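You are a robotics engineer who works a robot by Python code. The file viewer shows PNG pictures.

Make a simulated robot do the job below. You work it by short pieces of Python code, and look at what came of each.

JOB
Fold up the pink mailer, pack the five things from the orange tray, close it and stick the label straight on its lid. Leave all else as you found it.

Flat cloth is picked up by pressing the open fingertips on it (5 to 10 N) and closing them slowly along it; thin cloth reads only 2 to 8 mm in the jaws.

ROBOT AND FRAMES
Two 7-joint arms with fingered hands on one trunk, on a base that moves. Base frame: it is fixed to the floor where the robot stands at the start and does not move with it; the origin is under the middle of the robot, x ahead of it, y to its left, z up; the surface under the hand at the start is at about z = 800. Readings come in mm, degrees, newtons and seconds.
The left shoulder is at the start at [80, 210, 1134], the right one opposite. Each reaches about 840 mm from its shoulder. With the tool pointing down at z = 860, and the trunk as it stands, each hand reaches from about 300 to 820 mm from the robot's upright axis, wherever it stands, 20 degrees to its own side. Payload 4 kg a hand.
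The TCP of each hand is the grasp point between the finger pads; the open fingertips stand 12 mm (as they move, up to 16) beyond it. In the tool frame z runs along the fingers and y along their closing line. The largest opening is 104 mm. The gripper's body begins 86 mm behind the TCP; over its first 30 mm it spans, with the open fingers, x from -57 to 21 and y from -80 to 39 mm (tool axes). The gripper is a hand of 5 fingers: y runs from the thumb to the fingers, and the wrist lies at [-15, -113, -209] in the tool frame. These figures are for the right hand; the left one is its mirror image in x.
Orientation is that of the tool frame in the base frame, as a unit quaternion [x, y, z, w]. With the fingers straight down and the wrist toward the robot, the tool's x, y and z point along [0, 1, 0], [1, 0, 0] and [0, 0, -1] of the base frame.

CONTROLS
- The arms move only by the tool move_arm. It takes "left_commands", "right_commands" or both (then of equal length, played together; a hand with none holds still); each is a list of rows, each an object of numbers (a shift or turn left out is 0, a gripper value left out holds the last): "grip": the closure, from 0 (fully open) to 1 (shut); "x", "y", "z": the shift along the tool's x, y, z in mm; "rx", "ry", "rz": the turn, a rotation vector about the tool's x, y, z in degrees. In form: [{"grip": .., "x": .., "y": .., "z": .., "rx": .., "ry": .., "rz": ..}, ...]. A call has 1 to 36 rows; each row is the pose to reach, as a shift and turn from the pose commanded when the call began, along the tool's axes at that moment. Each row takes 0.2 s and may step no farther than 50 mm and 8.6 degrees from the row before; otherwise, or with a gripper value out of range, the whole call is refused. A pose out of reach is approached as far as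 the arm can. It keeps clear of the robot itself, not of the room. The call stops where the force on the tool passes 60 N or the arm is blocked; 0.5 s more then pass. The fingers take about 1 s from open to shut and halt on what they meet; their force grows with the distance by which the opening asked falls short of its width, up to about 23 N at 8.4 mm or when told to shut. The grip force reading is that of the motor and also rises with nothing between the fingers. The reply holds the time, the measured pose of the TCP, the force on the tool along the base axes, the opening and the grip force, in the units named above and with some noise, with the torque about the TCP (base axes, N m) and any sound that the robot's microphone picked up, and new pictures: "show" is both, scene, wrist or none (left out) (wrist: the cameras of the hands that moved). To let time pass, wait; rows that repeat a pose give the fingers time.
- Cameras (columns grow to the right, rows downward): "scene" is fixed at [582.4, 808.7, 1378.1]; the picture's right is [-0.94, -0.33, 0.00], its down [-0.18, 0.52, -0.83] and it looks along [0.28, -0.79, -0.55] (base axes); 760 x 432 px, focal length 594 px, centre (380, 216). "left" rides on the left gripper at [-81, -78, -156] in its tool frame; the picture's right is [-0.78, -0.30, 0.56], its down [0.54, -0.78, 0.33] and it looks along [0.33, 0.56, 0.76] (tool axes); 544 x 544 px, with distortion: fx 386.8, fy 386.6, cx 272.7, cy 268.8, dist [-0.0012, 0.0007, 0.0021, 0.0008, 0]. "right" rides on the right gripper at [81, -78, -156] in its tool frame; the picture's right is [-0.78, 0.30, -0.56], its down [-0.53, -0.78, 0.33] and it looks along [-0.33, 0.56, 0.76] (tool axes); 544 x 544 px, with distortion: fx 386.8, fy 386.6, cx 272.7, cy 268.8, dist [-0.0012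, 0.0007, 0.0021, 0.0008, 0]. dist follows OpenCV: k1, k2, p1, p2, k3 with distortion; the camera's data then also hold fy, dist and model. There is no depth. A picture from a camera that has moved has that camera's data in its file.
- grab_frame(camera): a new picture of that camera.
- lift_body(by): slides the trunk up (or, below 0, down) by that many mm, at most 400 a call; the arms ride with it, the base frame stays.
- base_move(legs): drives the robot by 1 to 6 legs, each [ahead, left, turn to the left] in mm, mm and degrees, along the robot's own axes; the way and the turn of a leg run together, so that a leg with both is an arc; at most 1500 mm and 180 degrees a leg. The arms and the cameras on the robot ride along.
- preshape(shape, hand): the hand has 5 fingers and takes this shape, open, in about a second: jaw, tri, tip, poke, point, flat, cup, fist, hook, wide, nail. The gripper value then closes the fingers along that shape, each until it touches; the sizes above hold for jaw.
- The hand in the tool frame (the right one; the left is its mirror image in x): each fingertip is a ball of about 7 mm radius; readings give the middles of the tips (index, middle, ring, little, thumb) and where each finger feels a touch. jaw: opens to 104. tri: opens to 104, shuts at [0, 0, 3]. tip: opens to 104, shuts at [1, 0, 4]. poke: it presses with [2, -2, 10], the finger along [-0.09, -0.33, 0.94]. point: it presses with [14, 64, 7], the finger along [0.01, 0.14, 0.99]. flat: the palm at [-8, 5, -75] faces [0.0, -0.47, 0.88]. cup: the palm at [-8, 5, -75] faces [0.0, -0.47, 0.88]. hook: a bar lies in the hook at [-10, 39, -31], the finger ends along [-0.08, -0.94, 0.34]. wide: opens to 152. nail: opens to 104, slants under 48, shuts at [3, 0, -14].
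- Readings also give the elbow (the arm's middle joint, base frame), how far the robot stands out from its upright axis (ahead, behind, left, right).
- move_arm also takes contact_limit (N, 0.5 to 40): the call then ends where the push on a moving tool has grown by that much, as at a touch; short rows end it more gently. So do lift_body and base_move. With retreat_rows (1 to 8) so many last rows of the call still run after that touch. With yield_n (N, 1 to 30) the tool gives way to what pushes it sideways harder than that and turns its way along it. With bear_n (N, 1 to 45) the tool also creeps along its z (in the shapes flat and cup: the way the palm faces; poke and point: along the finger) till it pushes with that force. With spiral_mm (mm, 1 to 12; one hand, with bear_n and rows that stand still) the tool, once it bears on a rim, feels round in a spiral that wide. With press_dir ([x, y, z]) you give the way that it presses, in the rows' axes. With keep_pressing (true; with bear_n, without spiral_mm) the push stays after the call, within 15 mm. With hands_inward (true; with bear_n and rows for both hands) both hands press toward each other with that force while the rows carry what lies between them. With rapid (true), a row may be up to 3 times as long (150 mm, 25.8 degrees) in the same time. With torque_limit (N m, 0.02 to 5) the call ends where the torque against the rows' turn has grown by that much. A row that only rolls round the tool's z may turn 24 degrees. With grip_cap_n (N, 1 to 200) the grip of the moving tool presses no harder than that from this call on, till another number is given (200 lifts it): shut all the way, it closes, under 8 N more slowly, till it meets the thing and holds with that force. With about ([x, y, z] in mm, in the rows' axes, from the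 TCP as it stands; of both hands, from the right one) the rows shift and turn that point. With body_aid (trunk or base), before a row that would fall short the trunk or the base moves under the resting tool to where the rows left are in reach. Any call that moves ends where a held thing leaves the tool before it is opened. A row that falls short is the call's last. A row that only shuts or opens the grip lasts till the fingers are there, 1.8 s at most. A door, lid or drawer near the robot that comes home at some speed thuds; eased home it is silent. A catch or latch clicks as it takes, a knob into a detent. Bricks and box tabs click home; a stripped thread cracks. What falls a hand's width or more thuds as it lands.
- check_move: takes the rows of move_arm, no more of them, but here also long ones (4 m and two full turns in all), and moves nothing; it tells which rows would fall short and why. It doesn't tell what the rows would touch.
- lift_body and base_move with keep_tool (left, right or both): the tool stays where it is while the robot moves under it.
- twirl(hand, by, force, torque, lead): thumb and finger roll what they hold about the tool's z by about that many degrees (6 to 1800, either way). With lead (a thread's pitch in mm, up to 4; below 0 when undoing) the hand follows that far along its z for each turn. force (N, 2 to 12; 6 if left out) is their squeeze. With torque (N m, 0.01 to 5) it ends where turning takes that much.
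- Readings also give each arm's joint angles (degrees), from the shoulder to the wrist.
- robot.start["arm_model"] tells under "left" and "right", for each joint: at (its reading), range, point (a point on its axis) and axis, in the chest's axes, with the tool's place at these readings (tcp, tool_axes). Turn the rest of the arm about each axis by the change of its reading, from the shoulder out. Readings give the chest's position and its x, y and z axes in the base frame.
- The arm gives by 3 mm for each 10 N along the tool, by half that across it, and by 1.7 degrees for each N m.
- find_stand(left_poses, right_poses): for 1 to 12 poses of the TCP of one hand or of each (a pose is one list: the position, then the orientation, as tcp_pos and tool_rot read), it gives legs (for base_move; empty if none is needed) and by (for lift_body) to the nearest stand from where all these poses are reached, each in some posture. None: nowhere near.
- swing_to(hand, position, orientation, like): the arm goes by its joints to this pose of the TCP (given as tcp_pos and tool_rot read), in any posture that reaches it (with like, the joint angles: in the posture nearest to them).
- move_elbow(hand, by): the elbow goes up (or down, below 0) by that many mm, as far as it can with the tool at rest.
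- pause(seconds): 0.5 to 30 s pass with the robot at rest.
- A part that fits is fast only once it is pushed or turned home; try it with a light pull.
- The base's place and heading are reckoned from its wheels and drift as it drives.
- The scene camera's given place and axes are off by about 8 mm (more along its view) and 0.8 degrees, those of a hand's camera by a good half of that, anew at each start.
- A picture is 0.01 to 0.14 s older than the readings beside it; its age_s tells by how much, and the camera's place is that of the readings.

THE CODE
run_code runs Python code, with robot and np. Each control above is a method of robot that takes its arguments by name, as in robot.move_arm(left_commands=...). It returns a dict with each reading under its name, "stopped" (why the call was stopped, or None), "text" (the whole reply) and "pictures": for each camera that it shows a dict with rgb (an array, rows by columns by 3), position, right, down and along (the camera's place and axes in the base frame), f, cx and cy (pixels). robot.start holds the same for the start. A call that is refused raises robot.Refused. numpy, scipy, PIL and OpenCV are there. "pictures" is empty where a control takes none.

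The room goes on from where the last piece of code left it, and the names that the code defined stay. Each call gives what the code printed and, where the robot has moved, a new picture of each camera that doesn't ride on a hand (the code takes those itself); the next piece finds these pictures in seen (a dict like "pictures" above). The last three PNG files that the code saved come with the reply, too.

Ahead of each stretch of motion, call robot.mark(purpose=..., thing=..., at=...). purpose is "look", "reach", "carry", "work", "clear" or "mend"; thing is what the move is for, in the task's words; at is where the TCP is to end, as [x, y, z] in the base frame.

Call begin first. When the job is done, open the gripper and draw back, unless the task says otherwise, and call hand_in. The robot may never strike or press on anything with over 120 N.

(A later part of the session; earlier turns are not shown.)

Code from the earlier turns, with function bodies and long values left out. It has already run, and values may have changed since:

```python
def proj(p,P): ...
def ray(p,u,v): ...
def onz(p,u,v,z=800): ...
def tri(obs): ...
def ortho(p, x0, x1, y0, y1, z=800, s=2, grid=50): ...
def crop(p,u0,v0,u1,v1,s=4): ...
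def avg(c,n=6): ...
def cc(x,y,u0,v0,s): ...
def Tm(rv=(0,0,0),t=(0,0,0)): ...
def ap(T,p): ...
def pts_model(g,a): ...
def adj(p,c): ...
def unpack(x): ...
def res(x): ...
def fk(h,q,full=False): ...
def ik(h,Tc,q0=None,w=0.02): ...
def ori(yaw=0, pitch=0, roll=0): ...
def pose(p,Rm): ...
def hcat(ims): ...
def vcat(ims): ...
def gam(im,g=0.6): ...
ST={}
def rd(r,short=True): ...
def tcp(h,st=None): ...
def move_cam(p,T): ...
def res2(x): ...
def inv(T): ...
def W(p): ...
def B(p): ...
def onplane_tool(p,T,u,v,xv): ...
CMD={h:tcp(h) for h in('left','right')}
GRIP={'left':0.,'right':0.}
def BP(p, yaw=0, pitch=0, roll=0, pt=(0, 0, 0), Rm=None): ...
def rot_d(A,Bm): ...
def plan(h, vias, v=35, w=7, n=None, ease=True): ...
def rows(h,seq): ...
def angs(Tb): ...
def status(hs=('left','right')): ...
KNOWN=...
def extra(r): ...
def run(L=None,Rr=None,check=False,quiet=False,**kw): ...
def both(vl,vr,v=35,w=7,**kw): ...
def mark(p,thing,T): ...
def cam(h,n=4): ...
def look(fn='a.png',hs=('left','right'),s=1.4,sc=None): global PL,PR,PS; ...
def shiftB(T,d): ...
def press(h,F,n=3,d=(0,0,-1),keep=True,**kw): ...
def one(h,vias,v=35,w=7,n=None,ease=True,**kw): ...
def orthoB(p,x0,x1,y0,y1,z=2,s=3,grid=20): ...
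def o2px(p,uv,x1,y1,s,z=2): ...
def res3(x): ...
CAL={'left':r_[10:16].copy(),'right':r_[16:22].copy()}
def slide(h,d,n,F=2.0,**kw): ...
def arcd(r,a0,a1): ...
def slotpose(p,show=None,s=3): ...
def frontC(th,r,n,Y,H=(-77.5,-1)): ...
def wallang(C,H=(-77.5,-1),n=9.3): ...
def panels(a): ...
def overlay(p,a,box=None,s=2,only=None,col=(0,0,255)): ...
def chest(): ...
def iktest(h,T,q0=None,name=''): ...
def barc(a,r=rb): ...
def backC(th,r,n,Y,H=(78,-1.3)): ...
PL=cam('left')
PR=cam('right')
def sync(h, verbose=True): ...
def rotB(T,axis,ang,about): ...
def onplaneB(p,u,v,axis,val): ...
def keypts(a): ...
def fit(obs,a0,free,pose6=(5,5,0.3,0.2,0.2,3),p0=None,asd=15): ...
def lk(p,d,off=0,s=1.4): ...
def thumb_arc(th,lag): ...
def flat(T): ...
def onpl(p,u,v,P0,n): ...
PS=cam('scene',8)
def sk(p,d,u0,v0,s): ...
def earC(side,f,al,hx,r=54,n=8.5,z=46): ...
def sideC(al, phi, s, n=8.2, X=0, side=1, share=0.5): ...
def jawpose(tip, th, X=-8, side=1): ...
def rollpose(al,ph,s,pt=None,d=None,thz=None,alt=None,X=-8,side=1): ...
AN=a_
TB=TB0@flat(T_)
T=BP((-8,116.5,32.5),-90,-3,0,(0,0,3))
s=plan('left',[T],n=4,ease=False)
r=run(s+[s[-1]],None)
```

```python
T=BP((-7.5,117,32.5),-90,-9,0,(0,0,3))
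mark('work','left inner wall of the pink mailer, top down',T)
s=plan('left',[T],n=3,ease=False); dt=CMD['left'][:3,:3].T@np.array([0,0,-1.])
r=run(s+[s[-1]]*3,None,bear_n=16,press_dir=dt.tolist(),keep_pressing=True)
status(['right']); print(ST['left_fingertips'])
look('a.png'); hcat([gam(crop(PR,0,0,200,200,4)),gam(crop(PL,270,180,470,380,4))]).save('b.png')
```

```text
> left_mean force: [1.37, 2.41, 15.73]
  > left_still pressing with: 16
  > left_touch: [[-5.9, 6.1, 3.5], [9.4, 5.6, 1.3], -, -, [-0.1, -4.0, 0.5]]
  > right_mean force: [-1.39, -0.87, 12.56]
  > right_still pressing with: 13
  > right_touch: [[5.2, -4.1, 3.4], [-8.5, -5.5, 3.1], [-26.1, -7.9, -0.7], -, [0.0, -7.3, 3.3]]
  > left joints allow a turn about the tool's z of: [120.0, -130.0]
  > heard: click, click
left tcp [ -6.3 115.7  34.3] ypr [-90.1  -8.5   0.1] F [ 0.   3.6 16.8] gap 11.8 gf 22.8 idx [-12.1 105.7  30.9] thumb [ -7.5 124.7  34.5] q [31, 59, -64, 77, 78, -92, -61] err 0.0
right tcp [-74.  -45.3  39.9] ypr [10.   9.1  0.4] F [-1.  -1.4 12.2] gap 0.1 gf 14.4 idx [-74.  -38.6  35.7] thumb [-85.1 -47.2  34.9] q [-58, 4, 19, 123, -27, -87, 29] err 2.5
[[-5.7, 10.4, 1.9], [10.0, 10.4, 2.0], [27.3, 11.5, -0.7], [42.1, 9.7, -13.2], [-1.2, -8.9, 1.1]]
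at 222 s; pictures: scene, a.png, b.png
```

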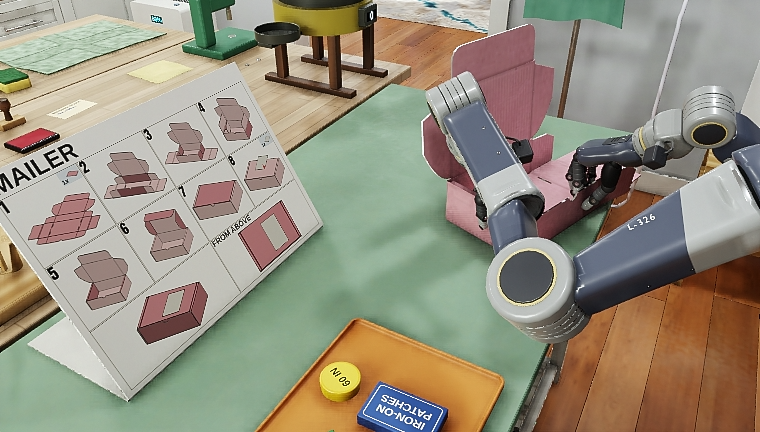

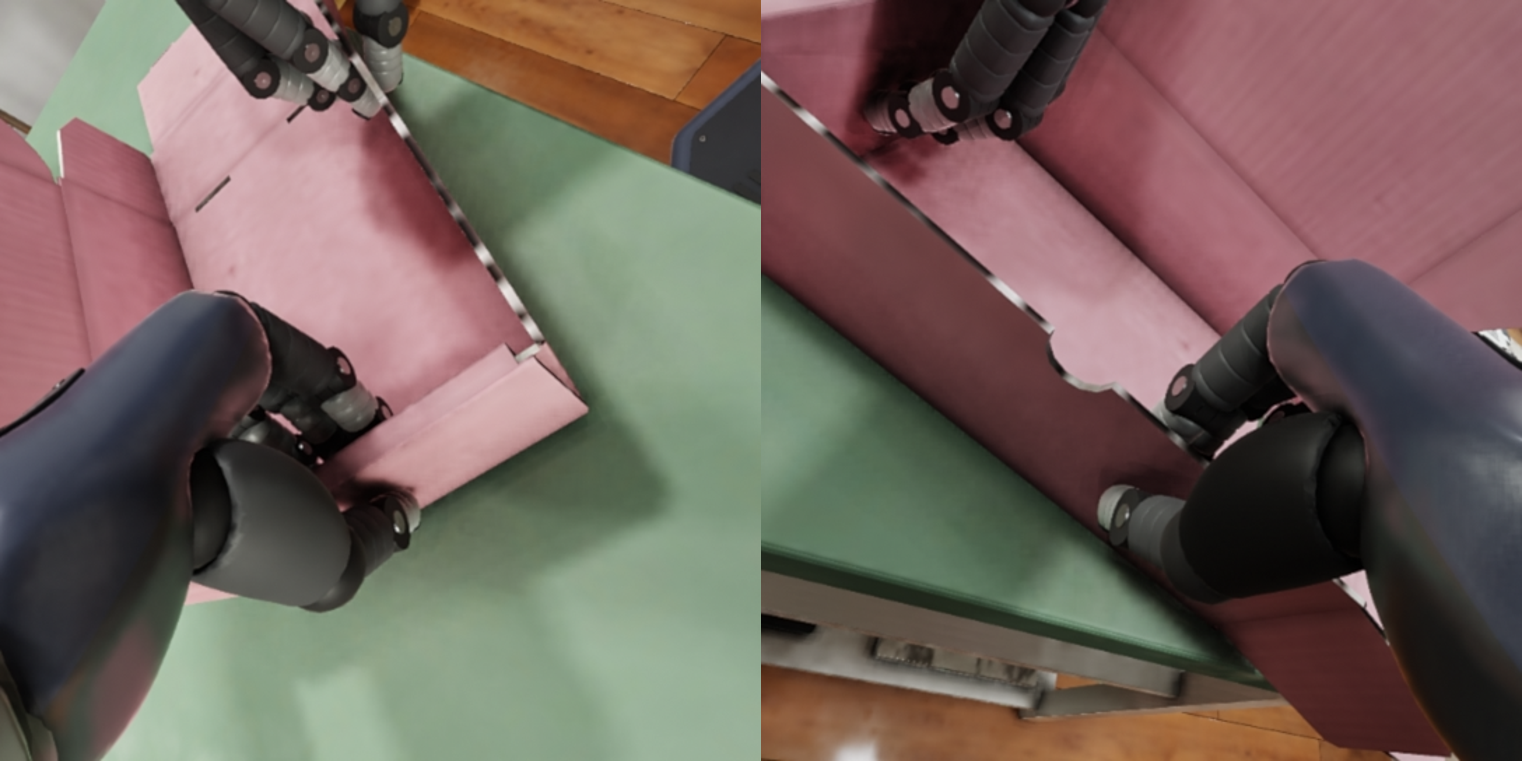

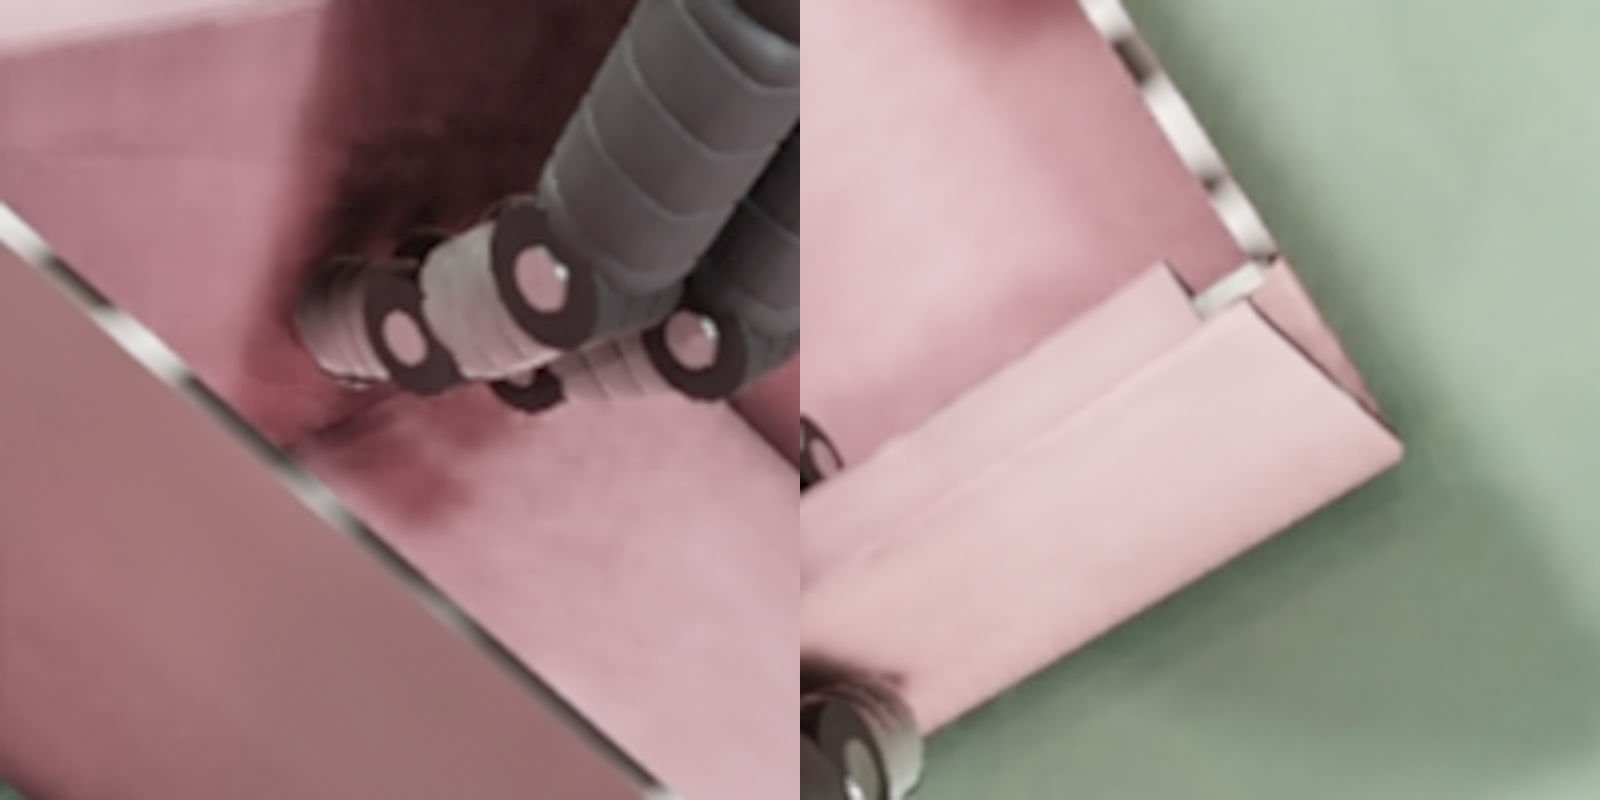

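```python
obs=lk(PR,dict(nL=(1051,331),nR=(1114,388)),761)+lk(PL,dict(s0RB=(230,178),s1RB=(196,211),s0RF=(288,121),e0LF=(541,343),innRB=(137,88),e2RB=(59,130),e1RB=(76,118),topRB=(63,180),baseRB=(186,266)))
obs=[o for o in obs if o[1] not in('baseRB',)]
crop(PS,380,20,700,320,4).save('s.png')
a0=dict(AN); a0.update(Lo=90,Lt=90,Li=90,B=85,F=85,eLF=90,eLB=90)
T_,a_=fit(obs,a0,['F','B','eRB'],pose6=(4,4,0.5,.3,.3,2))
TB0=TB.copy(); TB=TB@T_; 
hcat([overlay(PL,a_,s=1),overlay(PR,a_,s=1)]).resize((1632,816)).save('a.png'); overlay(PS,a_,(380,20,700,320),4).save('s.png'); TB=TB0
c=CAL['left']; TL=tcp('left'); Ti=inv(TL)
for nm,(u,v) in {'58':(425,603),'33':(412,558),'12':(399,520)}.items():
    o=ap(Ti,PL['position']); d=Ti[:3,:3]@ray(PL,u/1.4,v/1.4); print('thumbIP',nm,o+d*(-9.8-o[0])/d[0])
for nm,(u,v) in {'PIP58':(321,322),'DIP58':(363,365),'PIP33':(333,342),'DIP33':(372,383),'PIP12':(343,368),'DIP12':(381,408)}.items():
    o=ap(Ti,PL['position']); d=Ti[:3,:3]@ray(PL,u/1.4,v/1.4); print('idx',nm,o+d*(-15.5-o[0])/d[0])
for u,v in[(425,88),(600,155),(675,182),(755,214)]: print('edge',onplaneB(PL,u/1.4,v/1.4,2,0))
for u,v in[(761,555),(1000,612),(1240,665)]: print('edgeR',onplaneB(PR,(u-761)/1.4,v/1.4,2,0))
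```

```text
pose [ 3.  -0.5 -0.8  0.3  0.1 -0.2] angles {'F': 83.2, 'B': 83.6, 'eRB': 0.1} res px [1.4 1.3 0.3 0.1 1.  7.2 2.9 0.7 0.7 7.4]
thumbIP 58 [ -9.8 -45.5 -20.1]
thumbIP 33 [ -9.8 -32.5 -18.7]
thumbIP 12 [ -9.8 -20.6 -18.8]
idx PIP58 [-15.5  48.  -37.3]
idx DIP58 [-15.5  37.7 -17.2]
idx PIP33 [-15.5  40.5 -33.6]
idx DIP33 [-15.5  30.2 -15.3]
idx PIP12 [-15.5  29.3 -32.7]
idx DIP12 [-15.5  19.1 -15.4]
edge [-95.  -60.2  -0. ]
edge [-133.8   33.8    0. ]
edge [-146.4   62.8    0. ]
edge [-157.2   90.1    0. ]
edgeR [-144.3   27.8    0. ]
edgeR [-121.   -36.8    0. ]
edgeR [ -83.6 -135.4    0. ]
at 222 s; pictures: a.png, s.png
```

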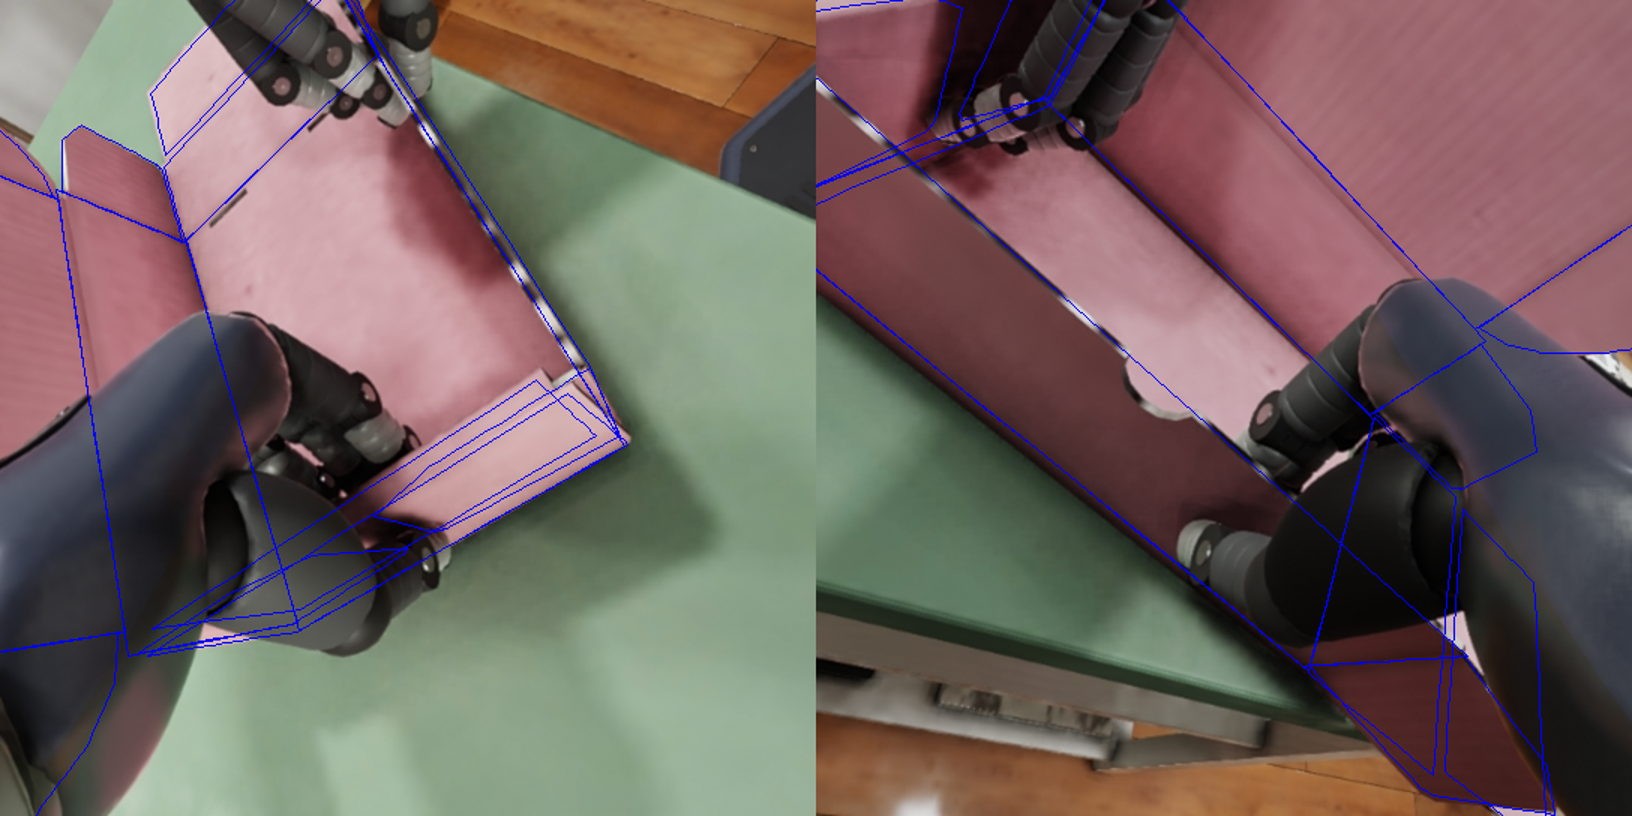

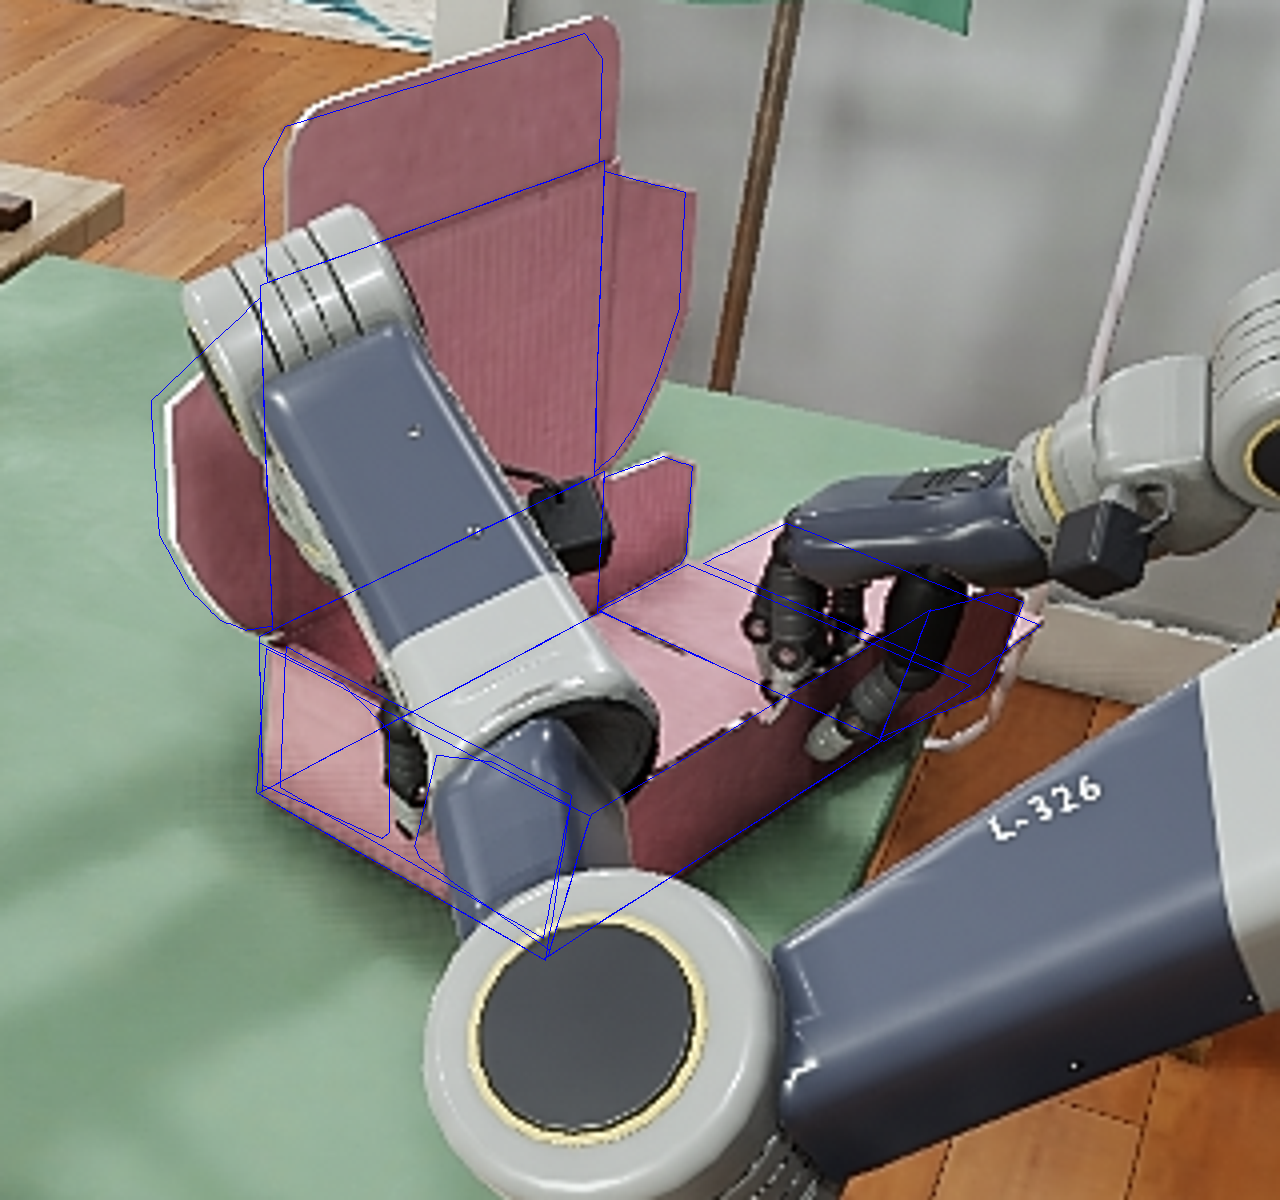

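```python
TB=TB@Tm((0,0,-0.2),(1.5,-1.5,0)); AN=a_; AN.update(B=86,F=84)
THR=lambda g:(0,-60+52*g,2.5); IXR=lambda g:(6,59-52*g,3.5)
sync('right')
g=0.55
V0=[(CMD['right'],0.8)]
V1=[(BP((-72,-60,78),9,11),g),(BP((-45,-110,112),5,17),g),(BP((50,-195,92),0,22,0,IXR(g)),g),(BP((96,-204,56),0,24,0,IXR(g)),g),(BP((101,-181,44),0,24,0,IXR(g)),g)]
VB=[(BP(earC(-1,1,al,81,r,n,44),0,pt,0,IXR(g)),g) for al,r,n,pt in[(0,60,13,24),(20,60,13,23),(45,59,12,21),(70,57,11,19),(95,55,10,17),(120,54,9.5,16),(145,53,9,15)]]
q=None
for T,_ in V1+VB: q=iktest('right',T,q,str(B(T[:3,3]).round(0)))
g2=0.2
V2=[(BP(earC(-1,1,115,81,54,10,48),3,17,0,IXR(g)),g),(BP((-30,-140,62),15,22,0,THR(0.45)),0.45),(BP((-72,-170,92),30,27,0,THR(0.3)),0.3),(BP((-108,-178,82),42,30,0,THR(g2)),g2),(BP((-109,-174,50),45,30,0,THR(g2)),g2)]
VF=[(BP(earC(-1,-1,al,82.5,r,8.3,48),yw,30,0,THR(g2)),g2) for al,r,yw in[(-5,57,48),(20,57,55),(45,56,62),(70,55,69),(95,54,76),(120,53,82),(145,52,86)]]
for T,_ in V2+VF: q=iktest('right',T,q,str(B(T[:3,3]).round(0)))
g3=0.45
for p,yw,pt in[((-100,-255,15),80,38),((-100,-253,-24),80,40),((-48,-252,-24),80,40)]: q=iktest('right',BP(p,yw,pt,0,THR(g3)),q,str(p))
for al,ph,s,X,yw,pt in [(25,0,48,-36,80,36),(45,0,46,-24,82,33),(65,0,44,-14,84,31),(90,0,41,-8,86,29),(90,40,38,-8,88,28),(90,75,35,-8,90,28),(90,75,35,-8,90,5)]:
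    q=iktest('right',BP(sideC(al,ph,s,X=X,side=-1),yw,pt,0,THR(g3)),q,str((al,ph)))
for pt in(10,0,-9): q=iktest('right',BP((-8,-117,28),90,pt),q)
```

```text
sync right cmd-measured [ 2.1  0.1 -6. ] 0.45 cmd-tracked [ 3.6 -1.7 -6.9] 0.46
[-72. -60.  78.] [-56.   8.  20. 128. -28. -92.  23.] err 0.0 elbow [-364. -231.   34.] wrist [-219.  -98.  262.]
[ -45. -110.  112.] [-51.   8.  24. 133. -26. -90.  16.] err 0.0 elbow [-362. -230.   34.] wrist [-213. -140.  279.]
[  21. -201.   84.] [-38.   2.  36. 127. -10. -70.   8.] err 0.0 elbow [-382. -253.   33.] wrist [-163. -216.  235.]
[  67. -210.   47.] [-35.   3.  38. 115.  -7. -57.   5.] err 0.0 elbow [-376. -246.   33.] wrist [-122. -225.  192.]
[  72. -187.   35.] [-38.   4.  36. 112. -13. -55.  11.] err 0.0 elbow [-376. -246.   33.] wrist [-117. -202.  180.]
[  65. -184.   35.] [-39.   2.  35. 114. -14. -56.  13.] err 0.0 elbow [-381. -252.   33.] wrist [-124. -199.  180.]
[  43. -185.   35.] [-40.  -2.  34. 117. -14. -58.  16.] err 0.0 elbow [-395. -268.   34.] wrist [-143. -200.  184.]
[  18. -174.   36.] [-42.  -5.  31. 121. -17. -62.  21.] err 0.0 elbow [-403. -281.   36.] wrist [-163. -189.  191.]
[   1. -154.   37.] [-45.  -4.  28. 123. -21. -68.  25.] err 0.0 elbow [-400. -282.   36.] wrist [-174. -169.  198.]
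[  -5. -129.   38.] [-47.  -1.  26. 121. -25. -73.  27.] err 0.0 elbow [-388. -268.   34.] wrist [-174. -144.  205.]
[  -1. -105.   39.] [-48.   4.  24. 118. -28. -75.  28.] err 0.0 elbow [-374. -249.   33.] wrist [-167. -120.  209.]
[ 13. -86.  40.] [-48.   9.  24. 114. -29. -76.  27.] err 0.0 elbow [-359. -226.   35.] wrist [-151. -101.  212.]
[  -2. -112.   42.] [-47.   2.  25. 120. -24. -73.  24.] err 0.0 elbow [-381. -259.   33.] wrist [-170. -136.  209.]
[   2. -131.   78.] [-41.  -0.  32. 127.  -2. -68.   2.] err 0.0 elbow [-389. -263.   34.] wrist [-171. -193.  229.]
[ -39. -151.  114.] [-33.  -6.  42. 136.  30. -71. -21.] err 0.0 elbow [-413. -278.   37.] wrist [-201. -262.  249.]
[ -77. -150.  109.] [-28. -16.  46. 136.  55. -69. -36.] err 0.0 elbow [-455. -303.   49.] wrist [-218. -297.  233.]
[ -80. -145.   77.] [-28. -22.  42. 132.  60. -62. -43.] err 0.0 elbow [-477. -319.   60.] wrist [-212. -299.  201.]
[ -68. -143.   75.] [-29. -16.  46. 128.  61. -69. -47.] err 0.0 elbow [-452. -303.   49.] wrist [-192. -304.  199.]
[ -47. -140.   75.] [-27.  -2.  50. 120.  61. -84. -55.] err 0.0 elbow [-395. -256.   34.] wrist [-151. -315.  199.]
[ -29. -127.   75.] [-23.   9.  48. 113.  58. -94. -60.] err 0.0 elbow [-347. -225.   35.] wrist [-111. -313.  199.]
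[ -19. -106.   75.] [ -21.   16.   45.  107.   56. -100.  -64.] err 0.0 elbow [-316. -209.   41.] wrist [ -77. -300.  199.]
[-18. -81.  75.] [ -21.   20.   42.  102.   56. -103.  -66.] err 0.0 elbow [-298. -200.   47.] wrist [ -52. -282.  199.]
[-27. -57.  75.] [ -22.   22.   39.  100.   56. -104.  -67.] err 0.0 elbow [-292. -196.   49.] wrist [ -40. -260.  199.]
[-43. -39.  75.] [ -24.   21.   37.  100.   57. -104.  -67.] err 0.0 elbow [-298. -196.   48.] wrist [ -42. -242.  199.]
(-100, -255, 15) [  76.   11.  -35.   96.   87. -114.  -80.] err 0.1 elbow [-362. -300.   36.] wrist [-118. -446.  134.]
(-100, -253, -24) [  77.    9.  -35.   89.   84. -114.  -88.] err 0.0 elbow [-368. -288.   35.] wrist [-119. -448.   89.]
(-48, -252, -24) [  69.   18.  -37.   80.   89. -105.  -88.] err 0.0 elbow [-340. -329.   44.] wrist [ -67. -447.   89.]
(25, 0) [  65.   24.  -37.   91.   91. -102.  -73.] err 0.0 elbow [-319. -353.   54.] wrist [ -54. -427.  174.]
(45, 0) [ 60.  30. -38.  94.  92. -98. -64.] err 0.0 elbow [-292. -371.   67.] wrist [ -34. -396.  220.]
(65, 0) [ 54.  35. -40.  95.  92. -94. -58.] err 0.0 elbow [-263. -378.   81.] wrist [ -17. -356.  252.]
(90, 0) [ 46.  39. -42.  96.  90. -88. -52.] err 0.0 elbow [-235. -373.   92.] wrist [  -5. -300.  270.]
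(90, 40) [ 42.  40. -44.  95.  88. -85. -52.] err 0.0 elbow [-225. -366.   94.] wrist [   1. -268.  266.]
(90, 75) [ 40.  38. -45.  92.  88. -84. -55.] err 0.0 elbow [-226. -359.   90.] wrist [   7. -252.  247.]
(90, 75) [ 32.  51. -52.  93.  75. -89. -39.] err 0.0 elbow [-168. -361.  136.] wrist [   7. -180.  301.]
 [ 47.  38. -54.  90.  75. -90. -60.] err 0.0 elbow [-243. -377.   89.] wrist [   7. -265.  214.]
 [ 43.  43. -57.  92.  69. -91. -52.] err 0.0 elbow [-218. -380.  106.] wrist [   7. -230.  237.]
 [ 39.  47. -60.  92.  65. -94. -46.] err 0.0 elbow [-194. -378.  123.] wrist [   7. -196.  252.]
at 222 s; pictures: scene
```

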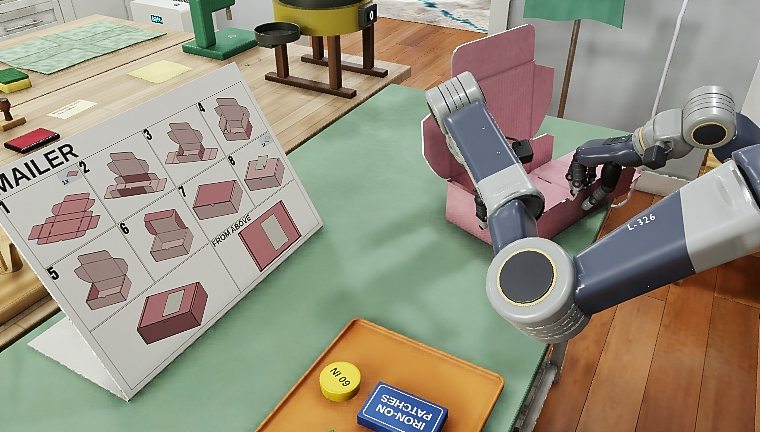

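```python
T0=shiftB(CMD['right'],(-2,0,7))
s=[(T0,0.8),(shiftB(T0,(0,0,4)),0.65)]
C0=CMD['right']; G0=GRIP['right']; CMD['right']=s[-1][0]; GRIP['right']=0.65
s+=plan('right',V1,v=30); CMD['right']=C0; GRIP['right']=G0
mark('reach','right back ear of the pink mailer',V1[-1][0])
r=run(None,s,grip_cap_n=200)
status(['left'])
look('a.png',sc=(380,20,700,320,4))
```

```text
> left_still pressing with: 16
  > left_touch: [[-5.2, 6.1, 3.2], [10.0, 5.5, 2.1], [26.3, 4.8, -0.7], -, [0.4, -4.0, 1.2]]
  > right joints allow a turn about the tool's z of: [210.0, -250.0]
right tcp [  71.4 -190.4   34.3] ypr [-0.  23.9  0. ] F [ 0.3 -0.4  0.4] gap 46.0 gf 0.1 idx [ 101.3 -184.5   43. ] thumb [  43.5 -189.9   18.4] q [-36, 2, 33, 113, -13, -56, 12] err 3.5
left tcp [ -8.3 117.2  34.2] ypr [-89.9  -8.5  -0. ] F [-2.4  3.  16.3] gap 11.7 gf 23.1 idx [-13.4 107.   31. ] thumb [ -8.4 126.3  34.4] q [31, 59, -64, 78, 78, -92, -61] err 0.1
at 226 s; pictures: scene, a.png, s.png
```

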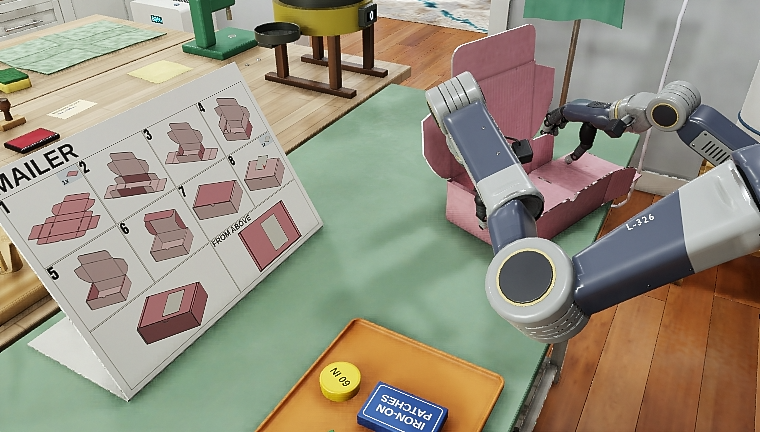

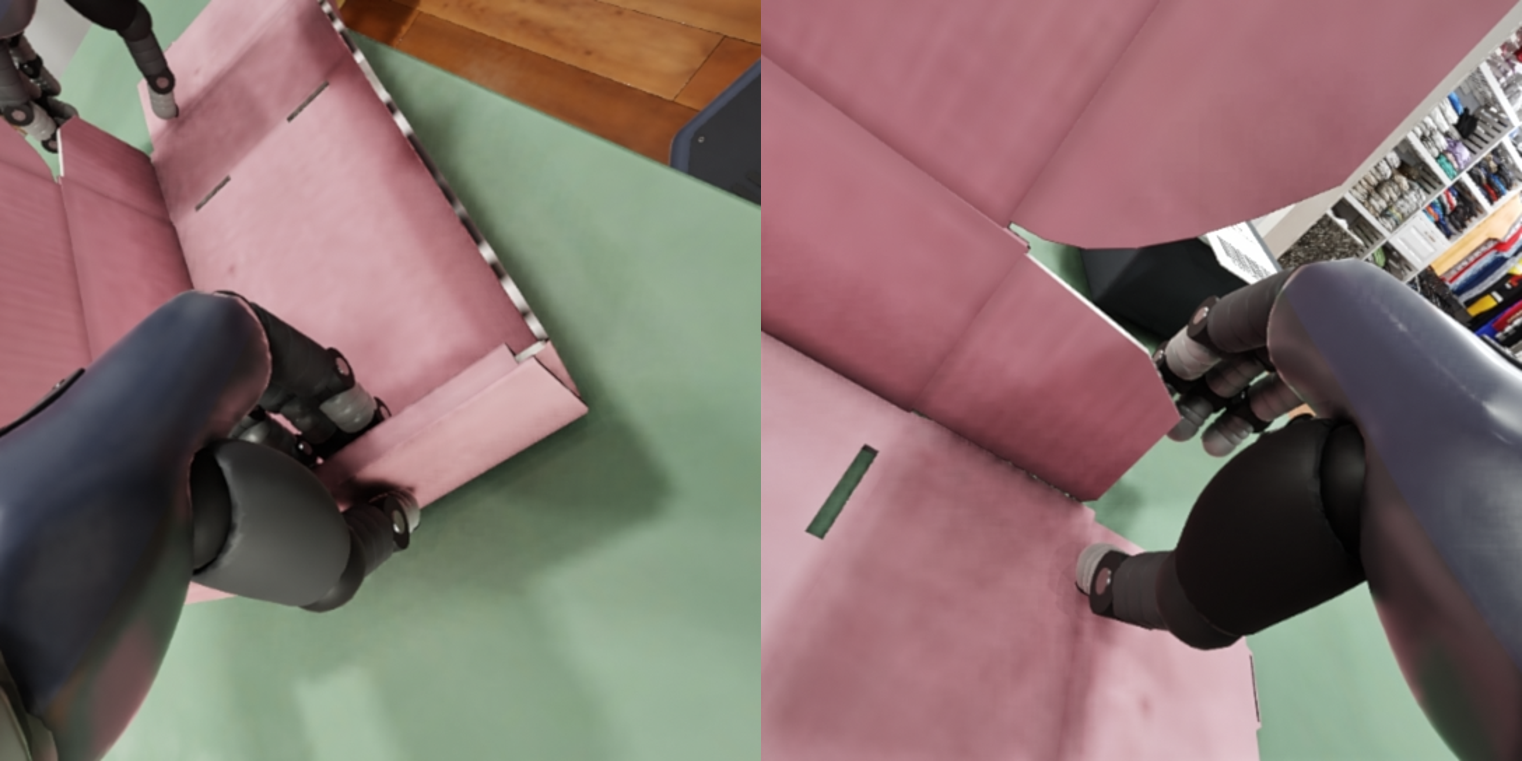

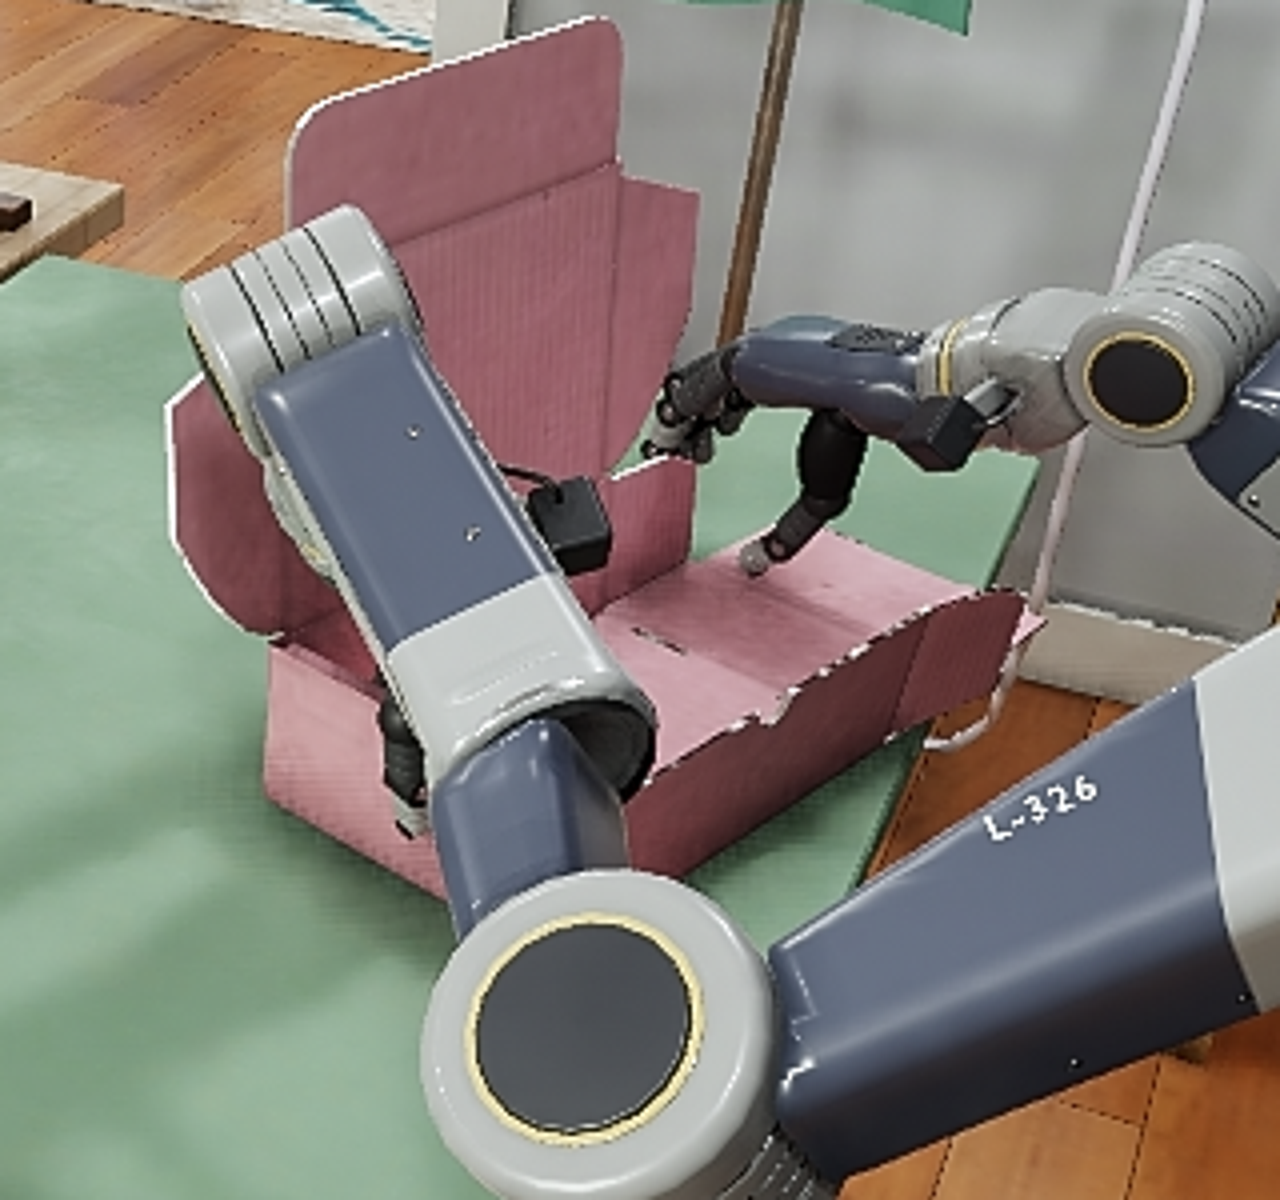

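```python
obs=lk(PR,dict(s0RB=(815,535),s1RB=(871,449),e0RB=(1029,254),e2RB=(1150,354),e1RB=(1179,419),lid0R=(1008,228)),761)+lk(PL,dict(s0RB=(230,178),s1RB=(196,211),s0RF=(288,121),s1RF=(328,83),e0LF=(544,341),innRB=(137,88)))
T_,a_=fit(obs,AN,['F','B','eRB'],pose6=(4,4,0.5,.3,.3,2))
TB=TB@flat(T_); AN=a_
VB=[(BP(earC(-1,1,al,81,r,n,44),0,pt,0,IXR(g)),g) for al,r,n,pt in[(0,58,14,24),(20,58,13,23),(45,57,12,21),(70,56,11,19),(95,55,10,17),(120,54,9.5,16),(145,53,9,15)]]
mark('work','right back ear of the pink mailer',VB[-1][0])
r=one('right',VB,v=15)
status(['left'])
look('a.png',sc=(380,20,700,320,4))
```

```text
pose [-1.1  0.8 -0.2  0.3  0.   0.6] angles {'F': 86.4, 'B': 86.9, 'eRB': -2.1} res px [1.3 0.3 0.8 1.  1.3 0.6 1.3 1.5 1.  0.9 0.3 0.4]
  > left_still pressing with: 16
  > left_touch: [[-4.5, 6.1, 2.7], [9.5, 6.2, 2.5], [26.4, 4.8, -0.6], -, [0.1, -3.9, 1.1]]
  > right_touch: [[11.1, 42.2, -7.9], -, -, -, -]
  > right joints allow a turn about the tool's z of: [180.0, -250.0]
right tcp [ 13.  -86.6  40.3] ypr [-0.  14.9  0. ] F [-0.6 -0.2 -0.2] gap 45.6 gf 0.1 idx [ 43.4 -80.2  44.4] thumb [-17.  -86.1  29. ] q [-45, 8, 20, 115, -29, -77, 27] err 1.1
left tcp [ -6.  116.4  34.1] ypr [-90.5  -8.5  -0. ] F [-2.1  3.5 16. ] gap 11.9 gf 23.0 idx [-11.3 106.3  30.9] thumb [ -7.5 125.2  34.3] q [31, 59, -64, 78, 78, -92, -61] err 0.2
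at 228 s; pictures: scene, a.png, s.png
```

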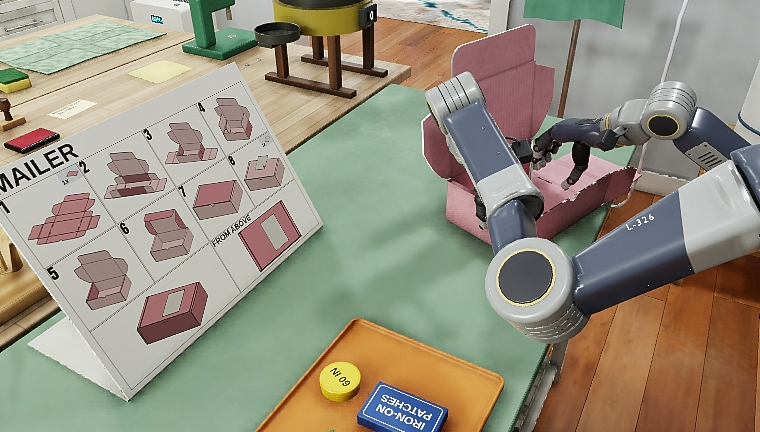

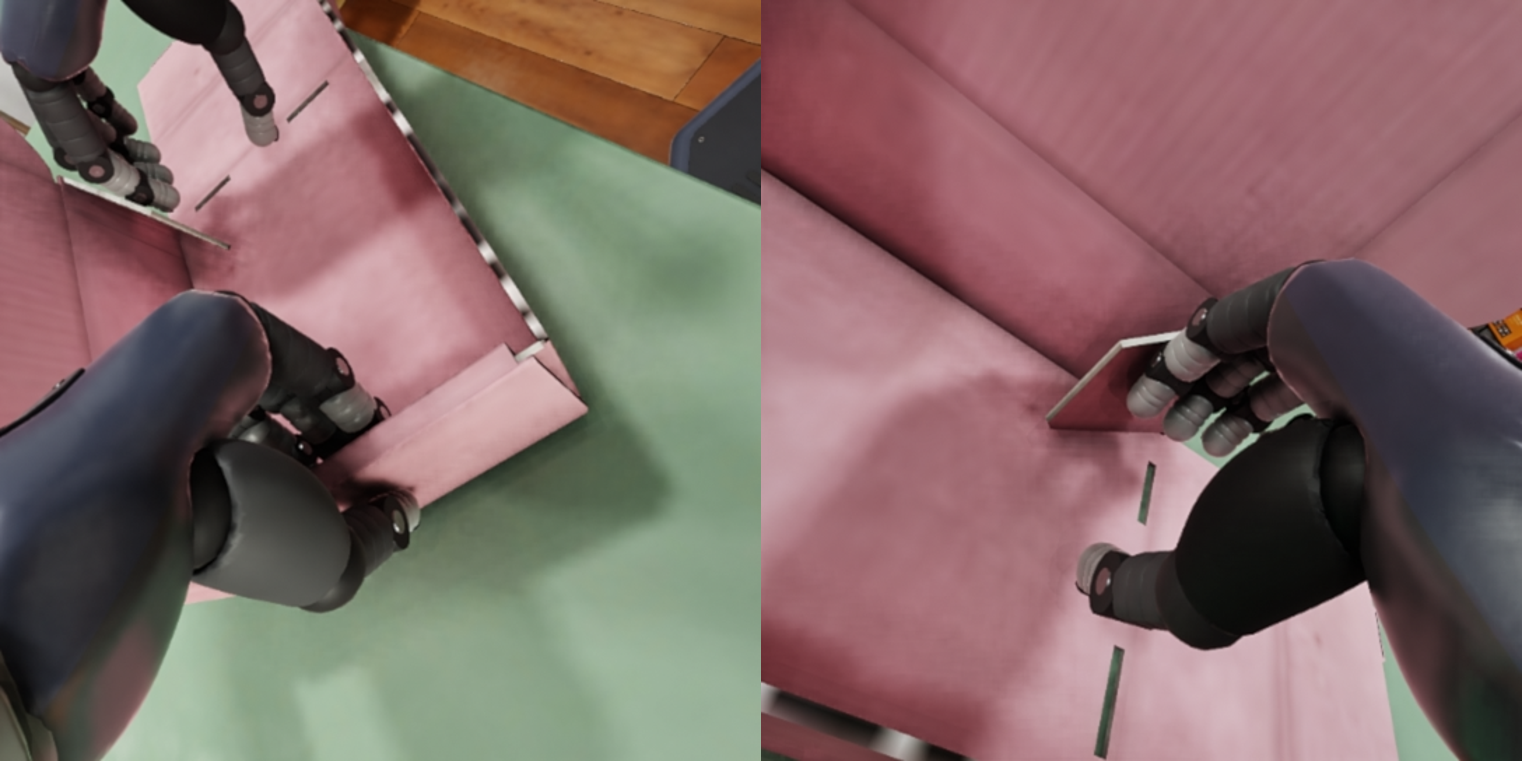

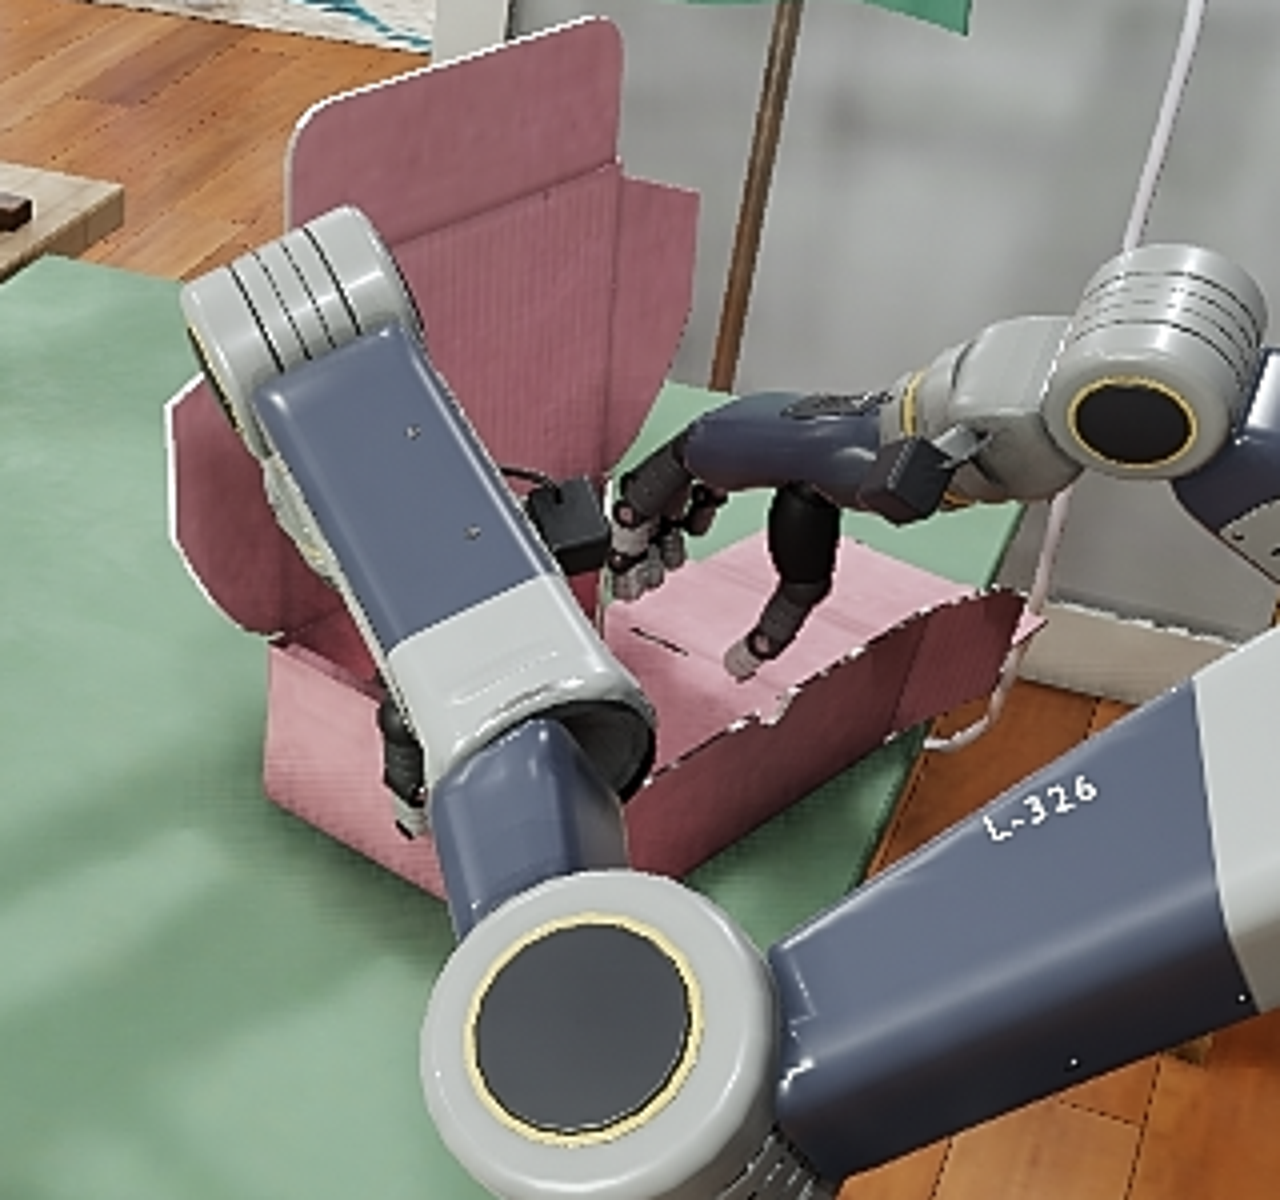

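```python
V2=[(BP(earC(-1,1,115,81,54,10,46),2,17,0,IXR(g)),g),(BP((-32,-140,54),12,21,0,THR(0.5)),0.5),(BP((-70,-170,94),30,27,0,THR(0.3)),0.3),(BP((-108,-178,86),42,30,0,THR(g2)),g2),(BP((-108,-174,50),45,30,0,THR(g2)),g2)]
VF=[(BP(earC(-1,-1,al,80.5,r,8.3,48),yw,30,0,THR(g2)),g2) for al,r,yw in[(-5,57,48),(20,57,54),(45,56,60),(70,55,66),(95,54,72),(120,53,77),(147,52,80)]]
mark('reach','right front ear of the pink mailer',V2[-1][0])
r=one('right',V2,v=26,quiet=True)
mark('work','right front ear of the pink mailer',VF[-1][0])
r=one('right',VF,v=16)
status(['left'])
look('a.png',sc=(380,20,700,320,4))
```

```text
> left_still pressing with: 16
  > left_touch: [[-5.7, 5.3, 2.6], [10.3, 6.3, 1.7], [26.7, 5.2, -0.2], -, [-1.2, -3.7, 1.2]]
  > right_touch: [-, -, -, -, [4.9, -46.4, 4.2]]
  > right joints allow a turn about the tool's z of: [290.0, -160.0]
right tcp [-36.7 -38.4  74.8] ypr [80.1 30.   0.3] F [ 0.4 -0.6 -0.7] gap 80.7 gf 0.2 idx [-35.5   5.6  95.2] thumb [-42.9 -78.2  47.2] q [-32, 20, 46, 104, 54, -102, -65] err 1.4
left tcp [ -5.8 116.3  33.8] ypr [-90.5  -8.5  -0. ] F [-1.1  2.6 17.3] gap 11.9 gf 22.7 idx [-11.1 106.2  30.6] thumb [ -7.3 125.1  34. ] q [31, 59, -63, 78, 78, -92, -61] err 0.5
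at 234 s; pictures: scene, a.png, s.png
```

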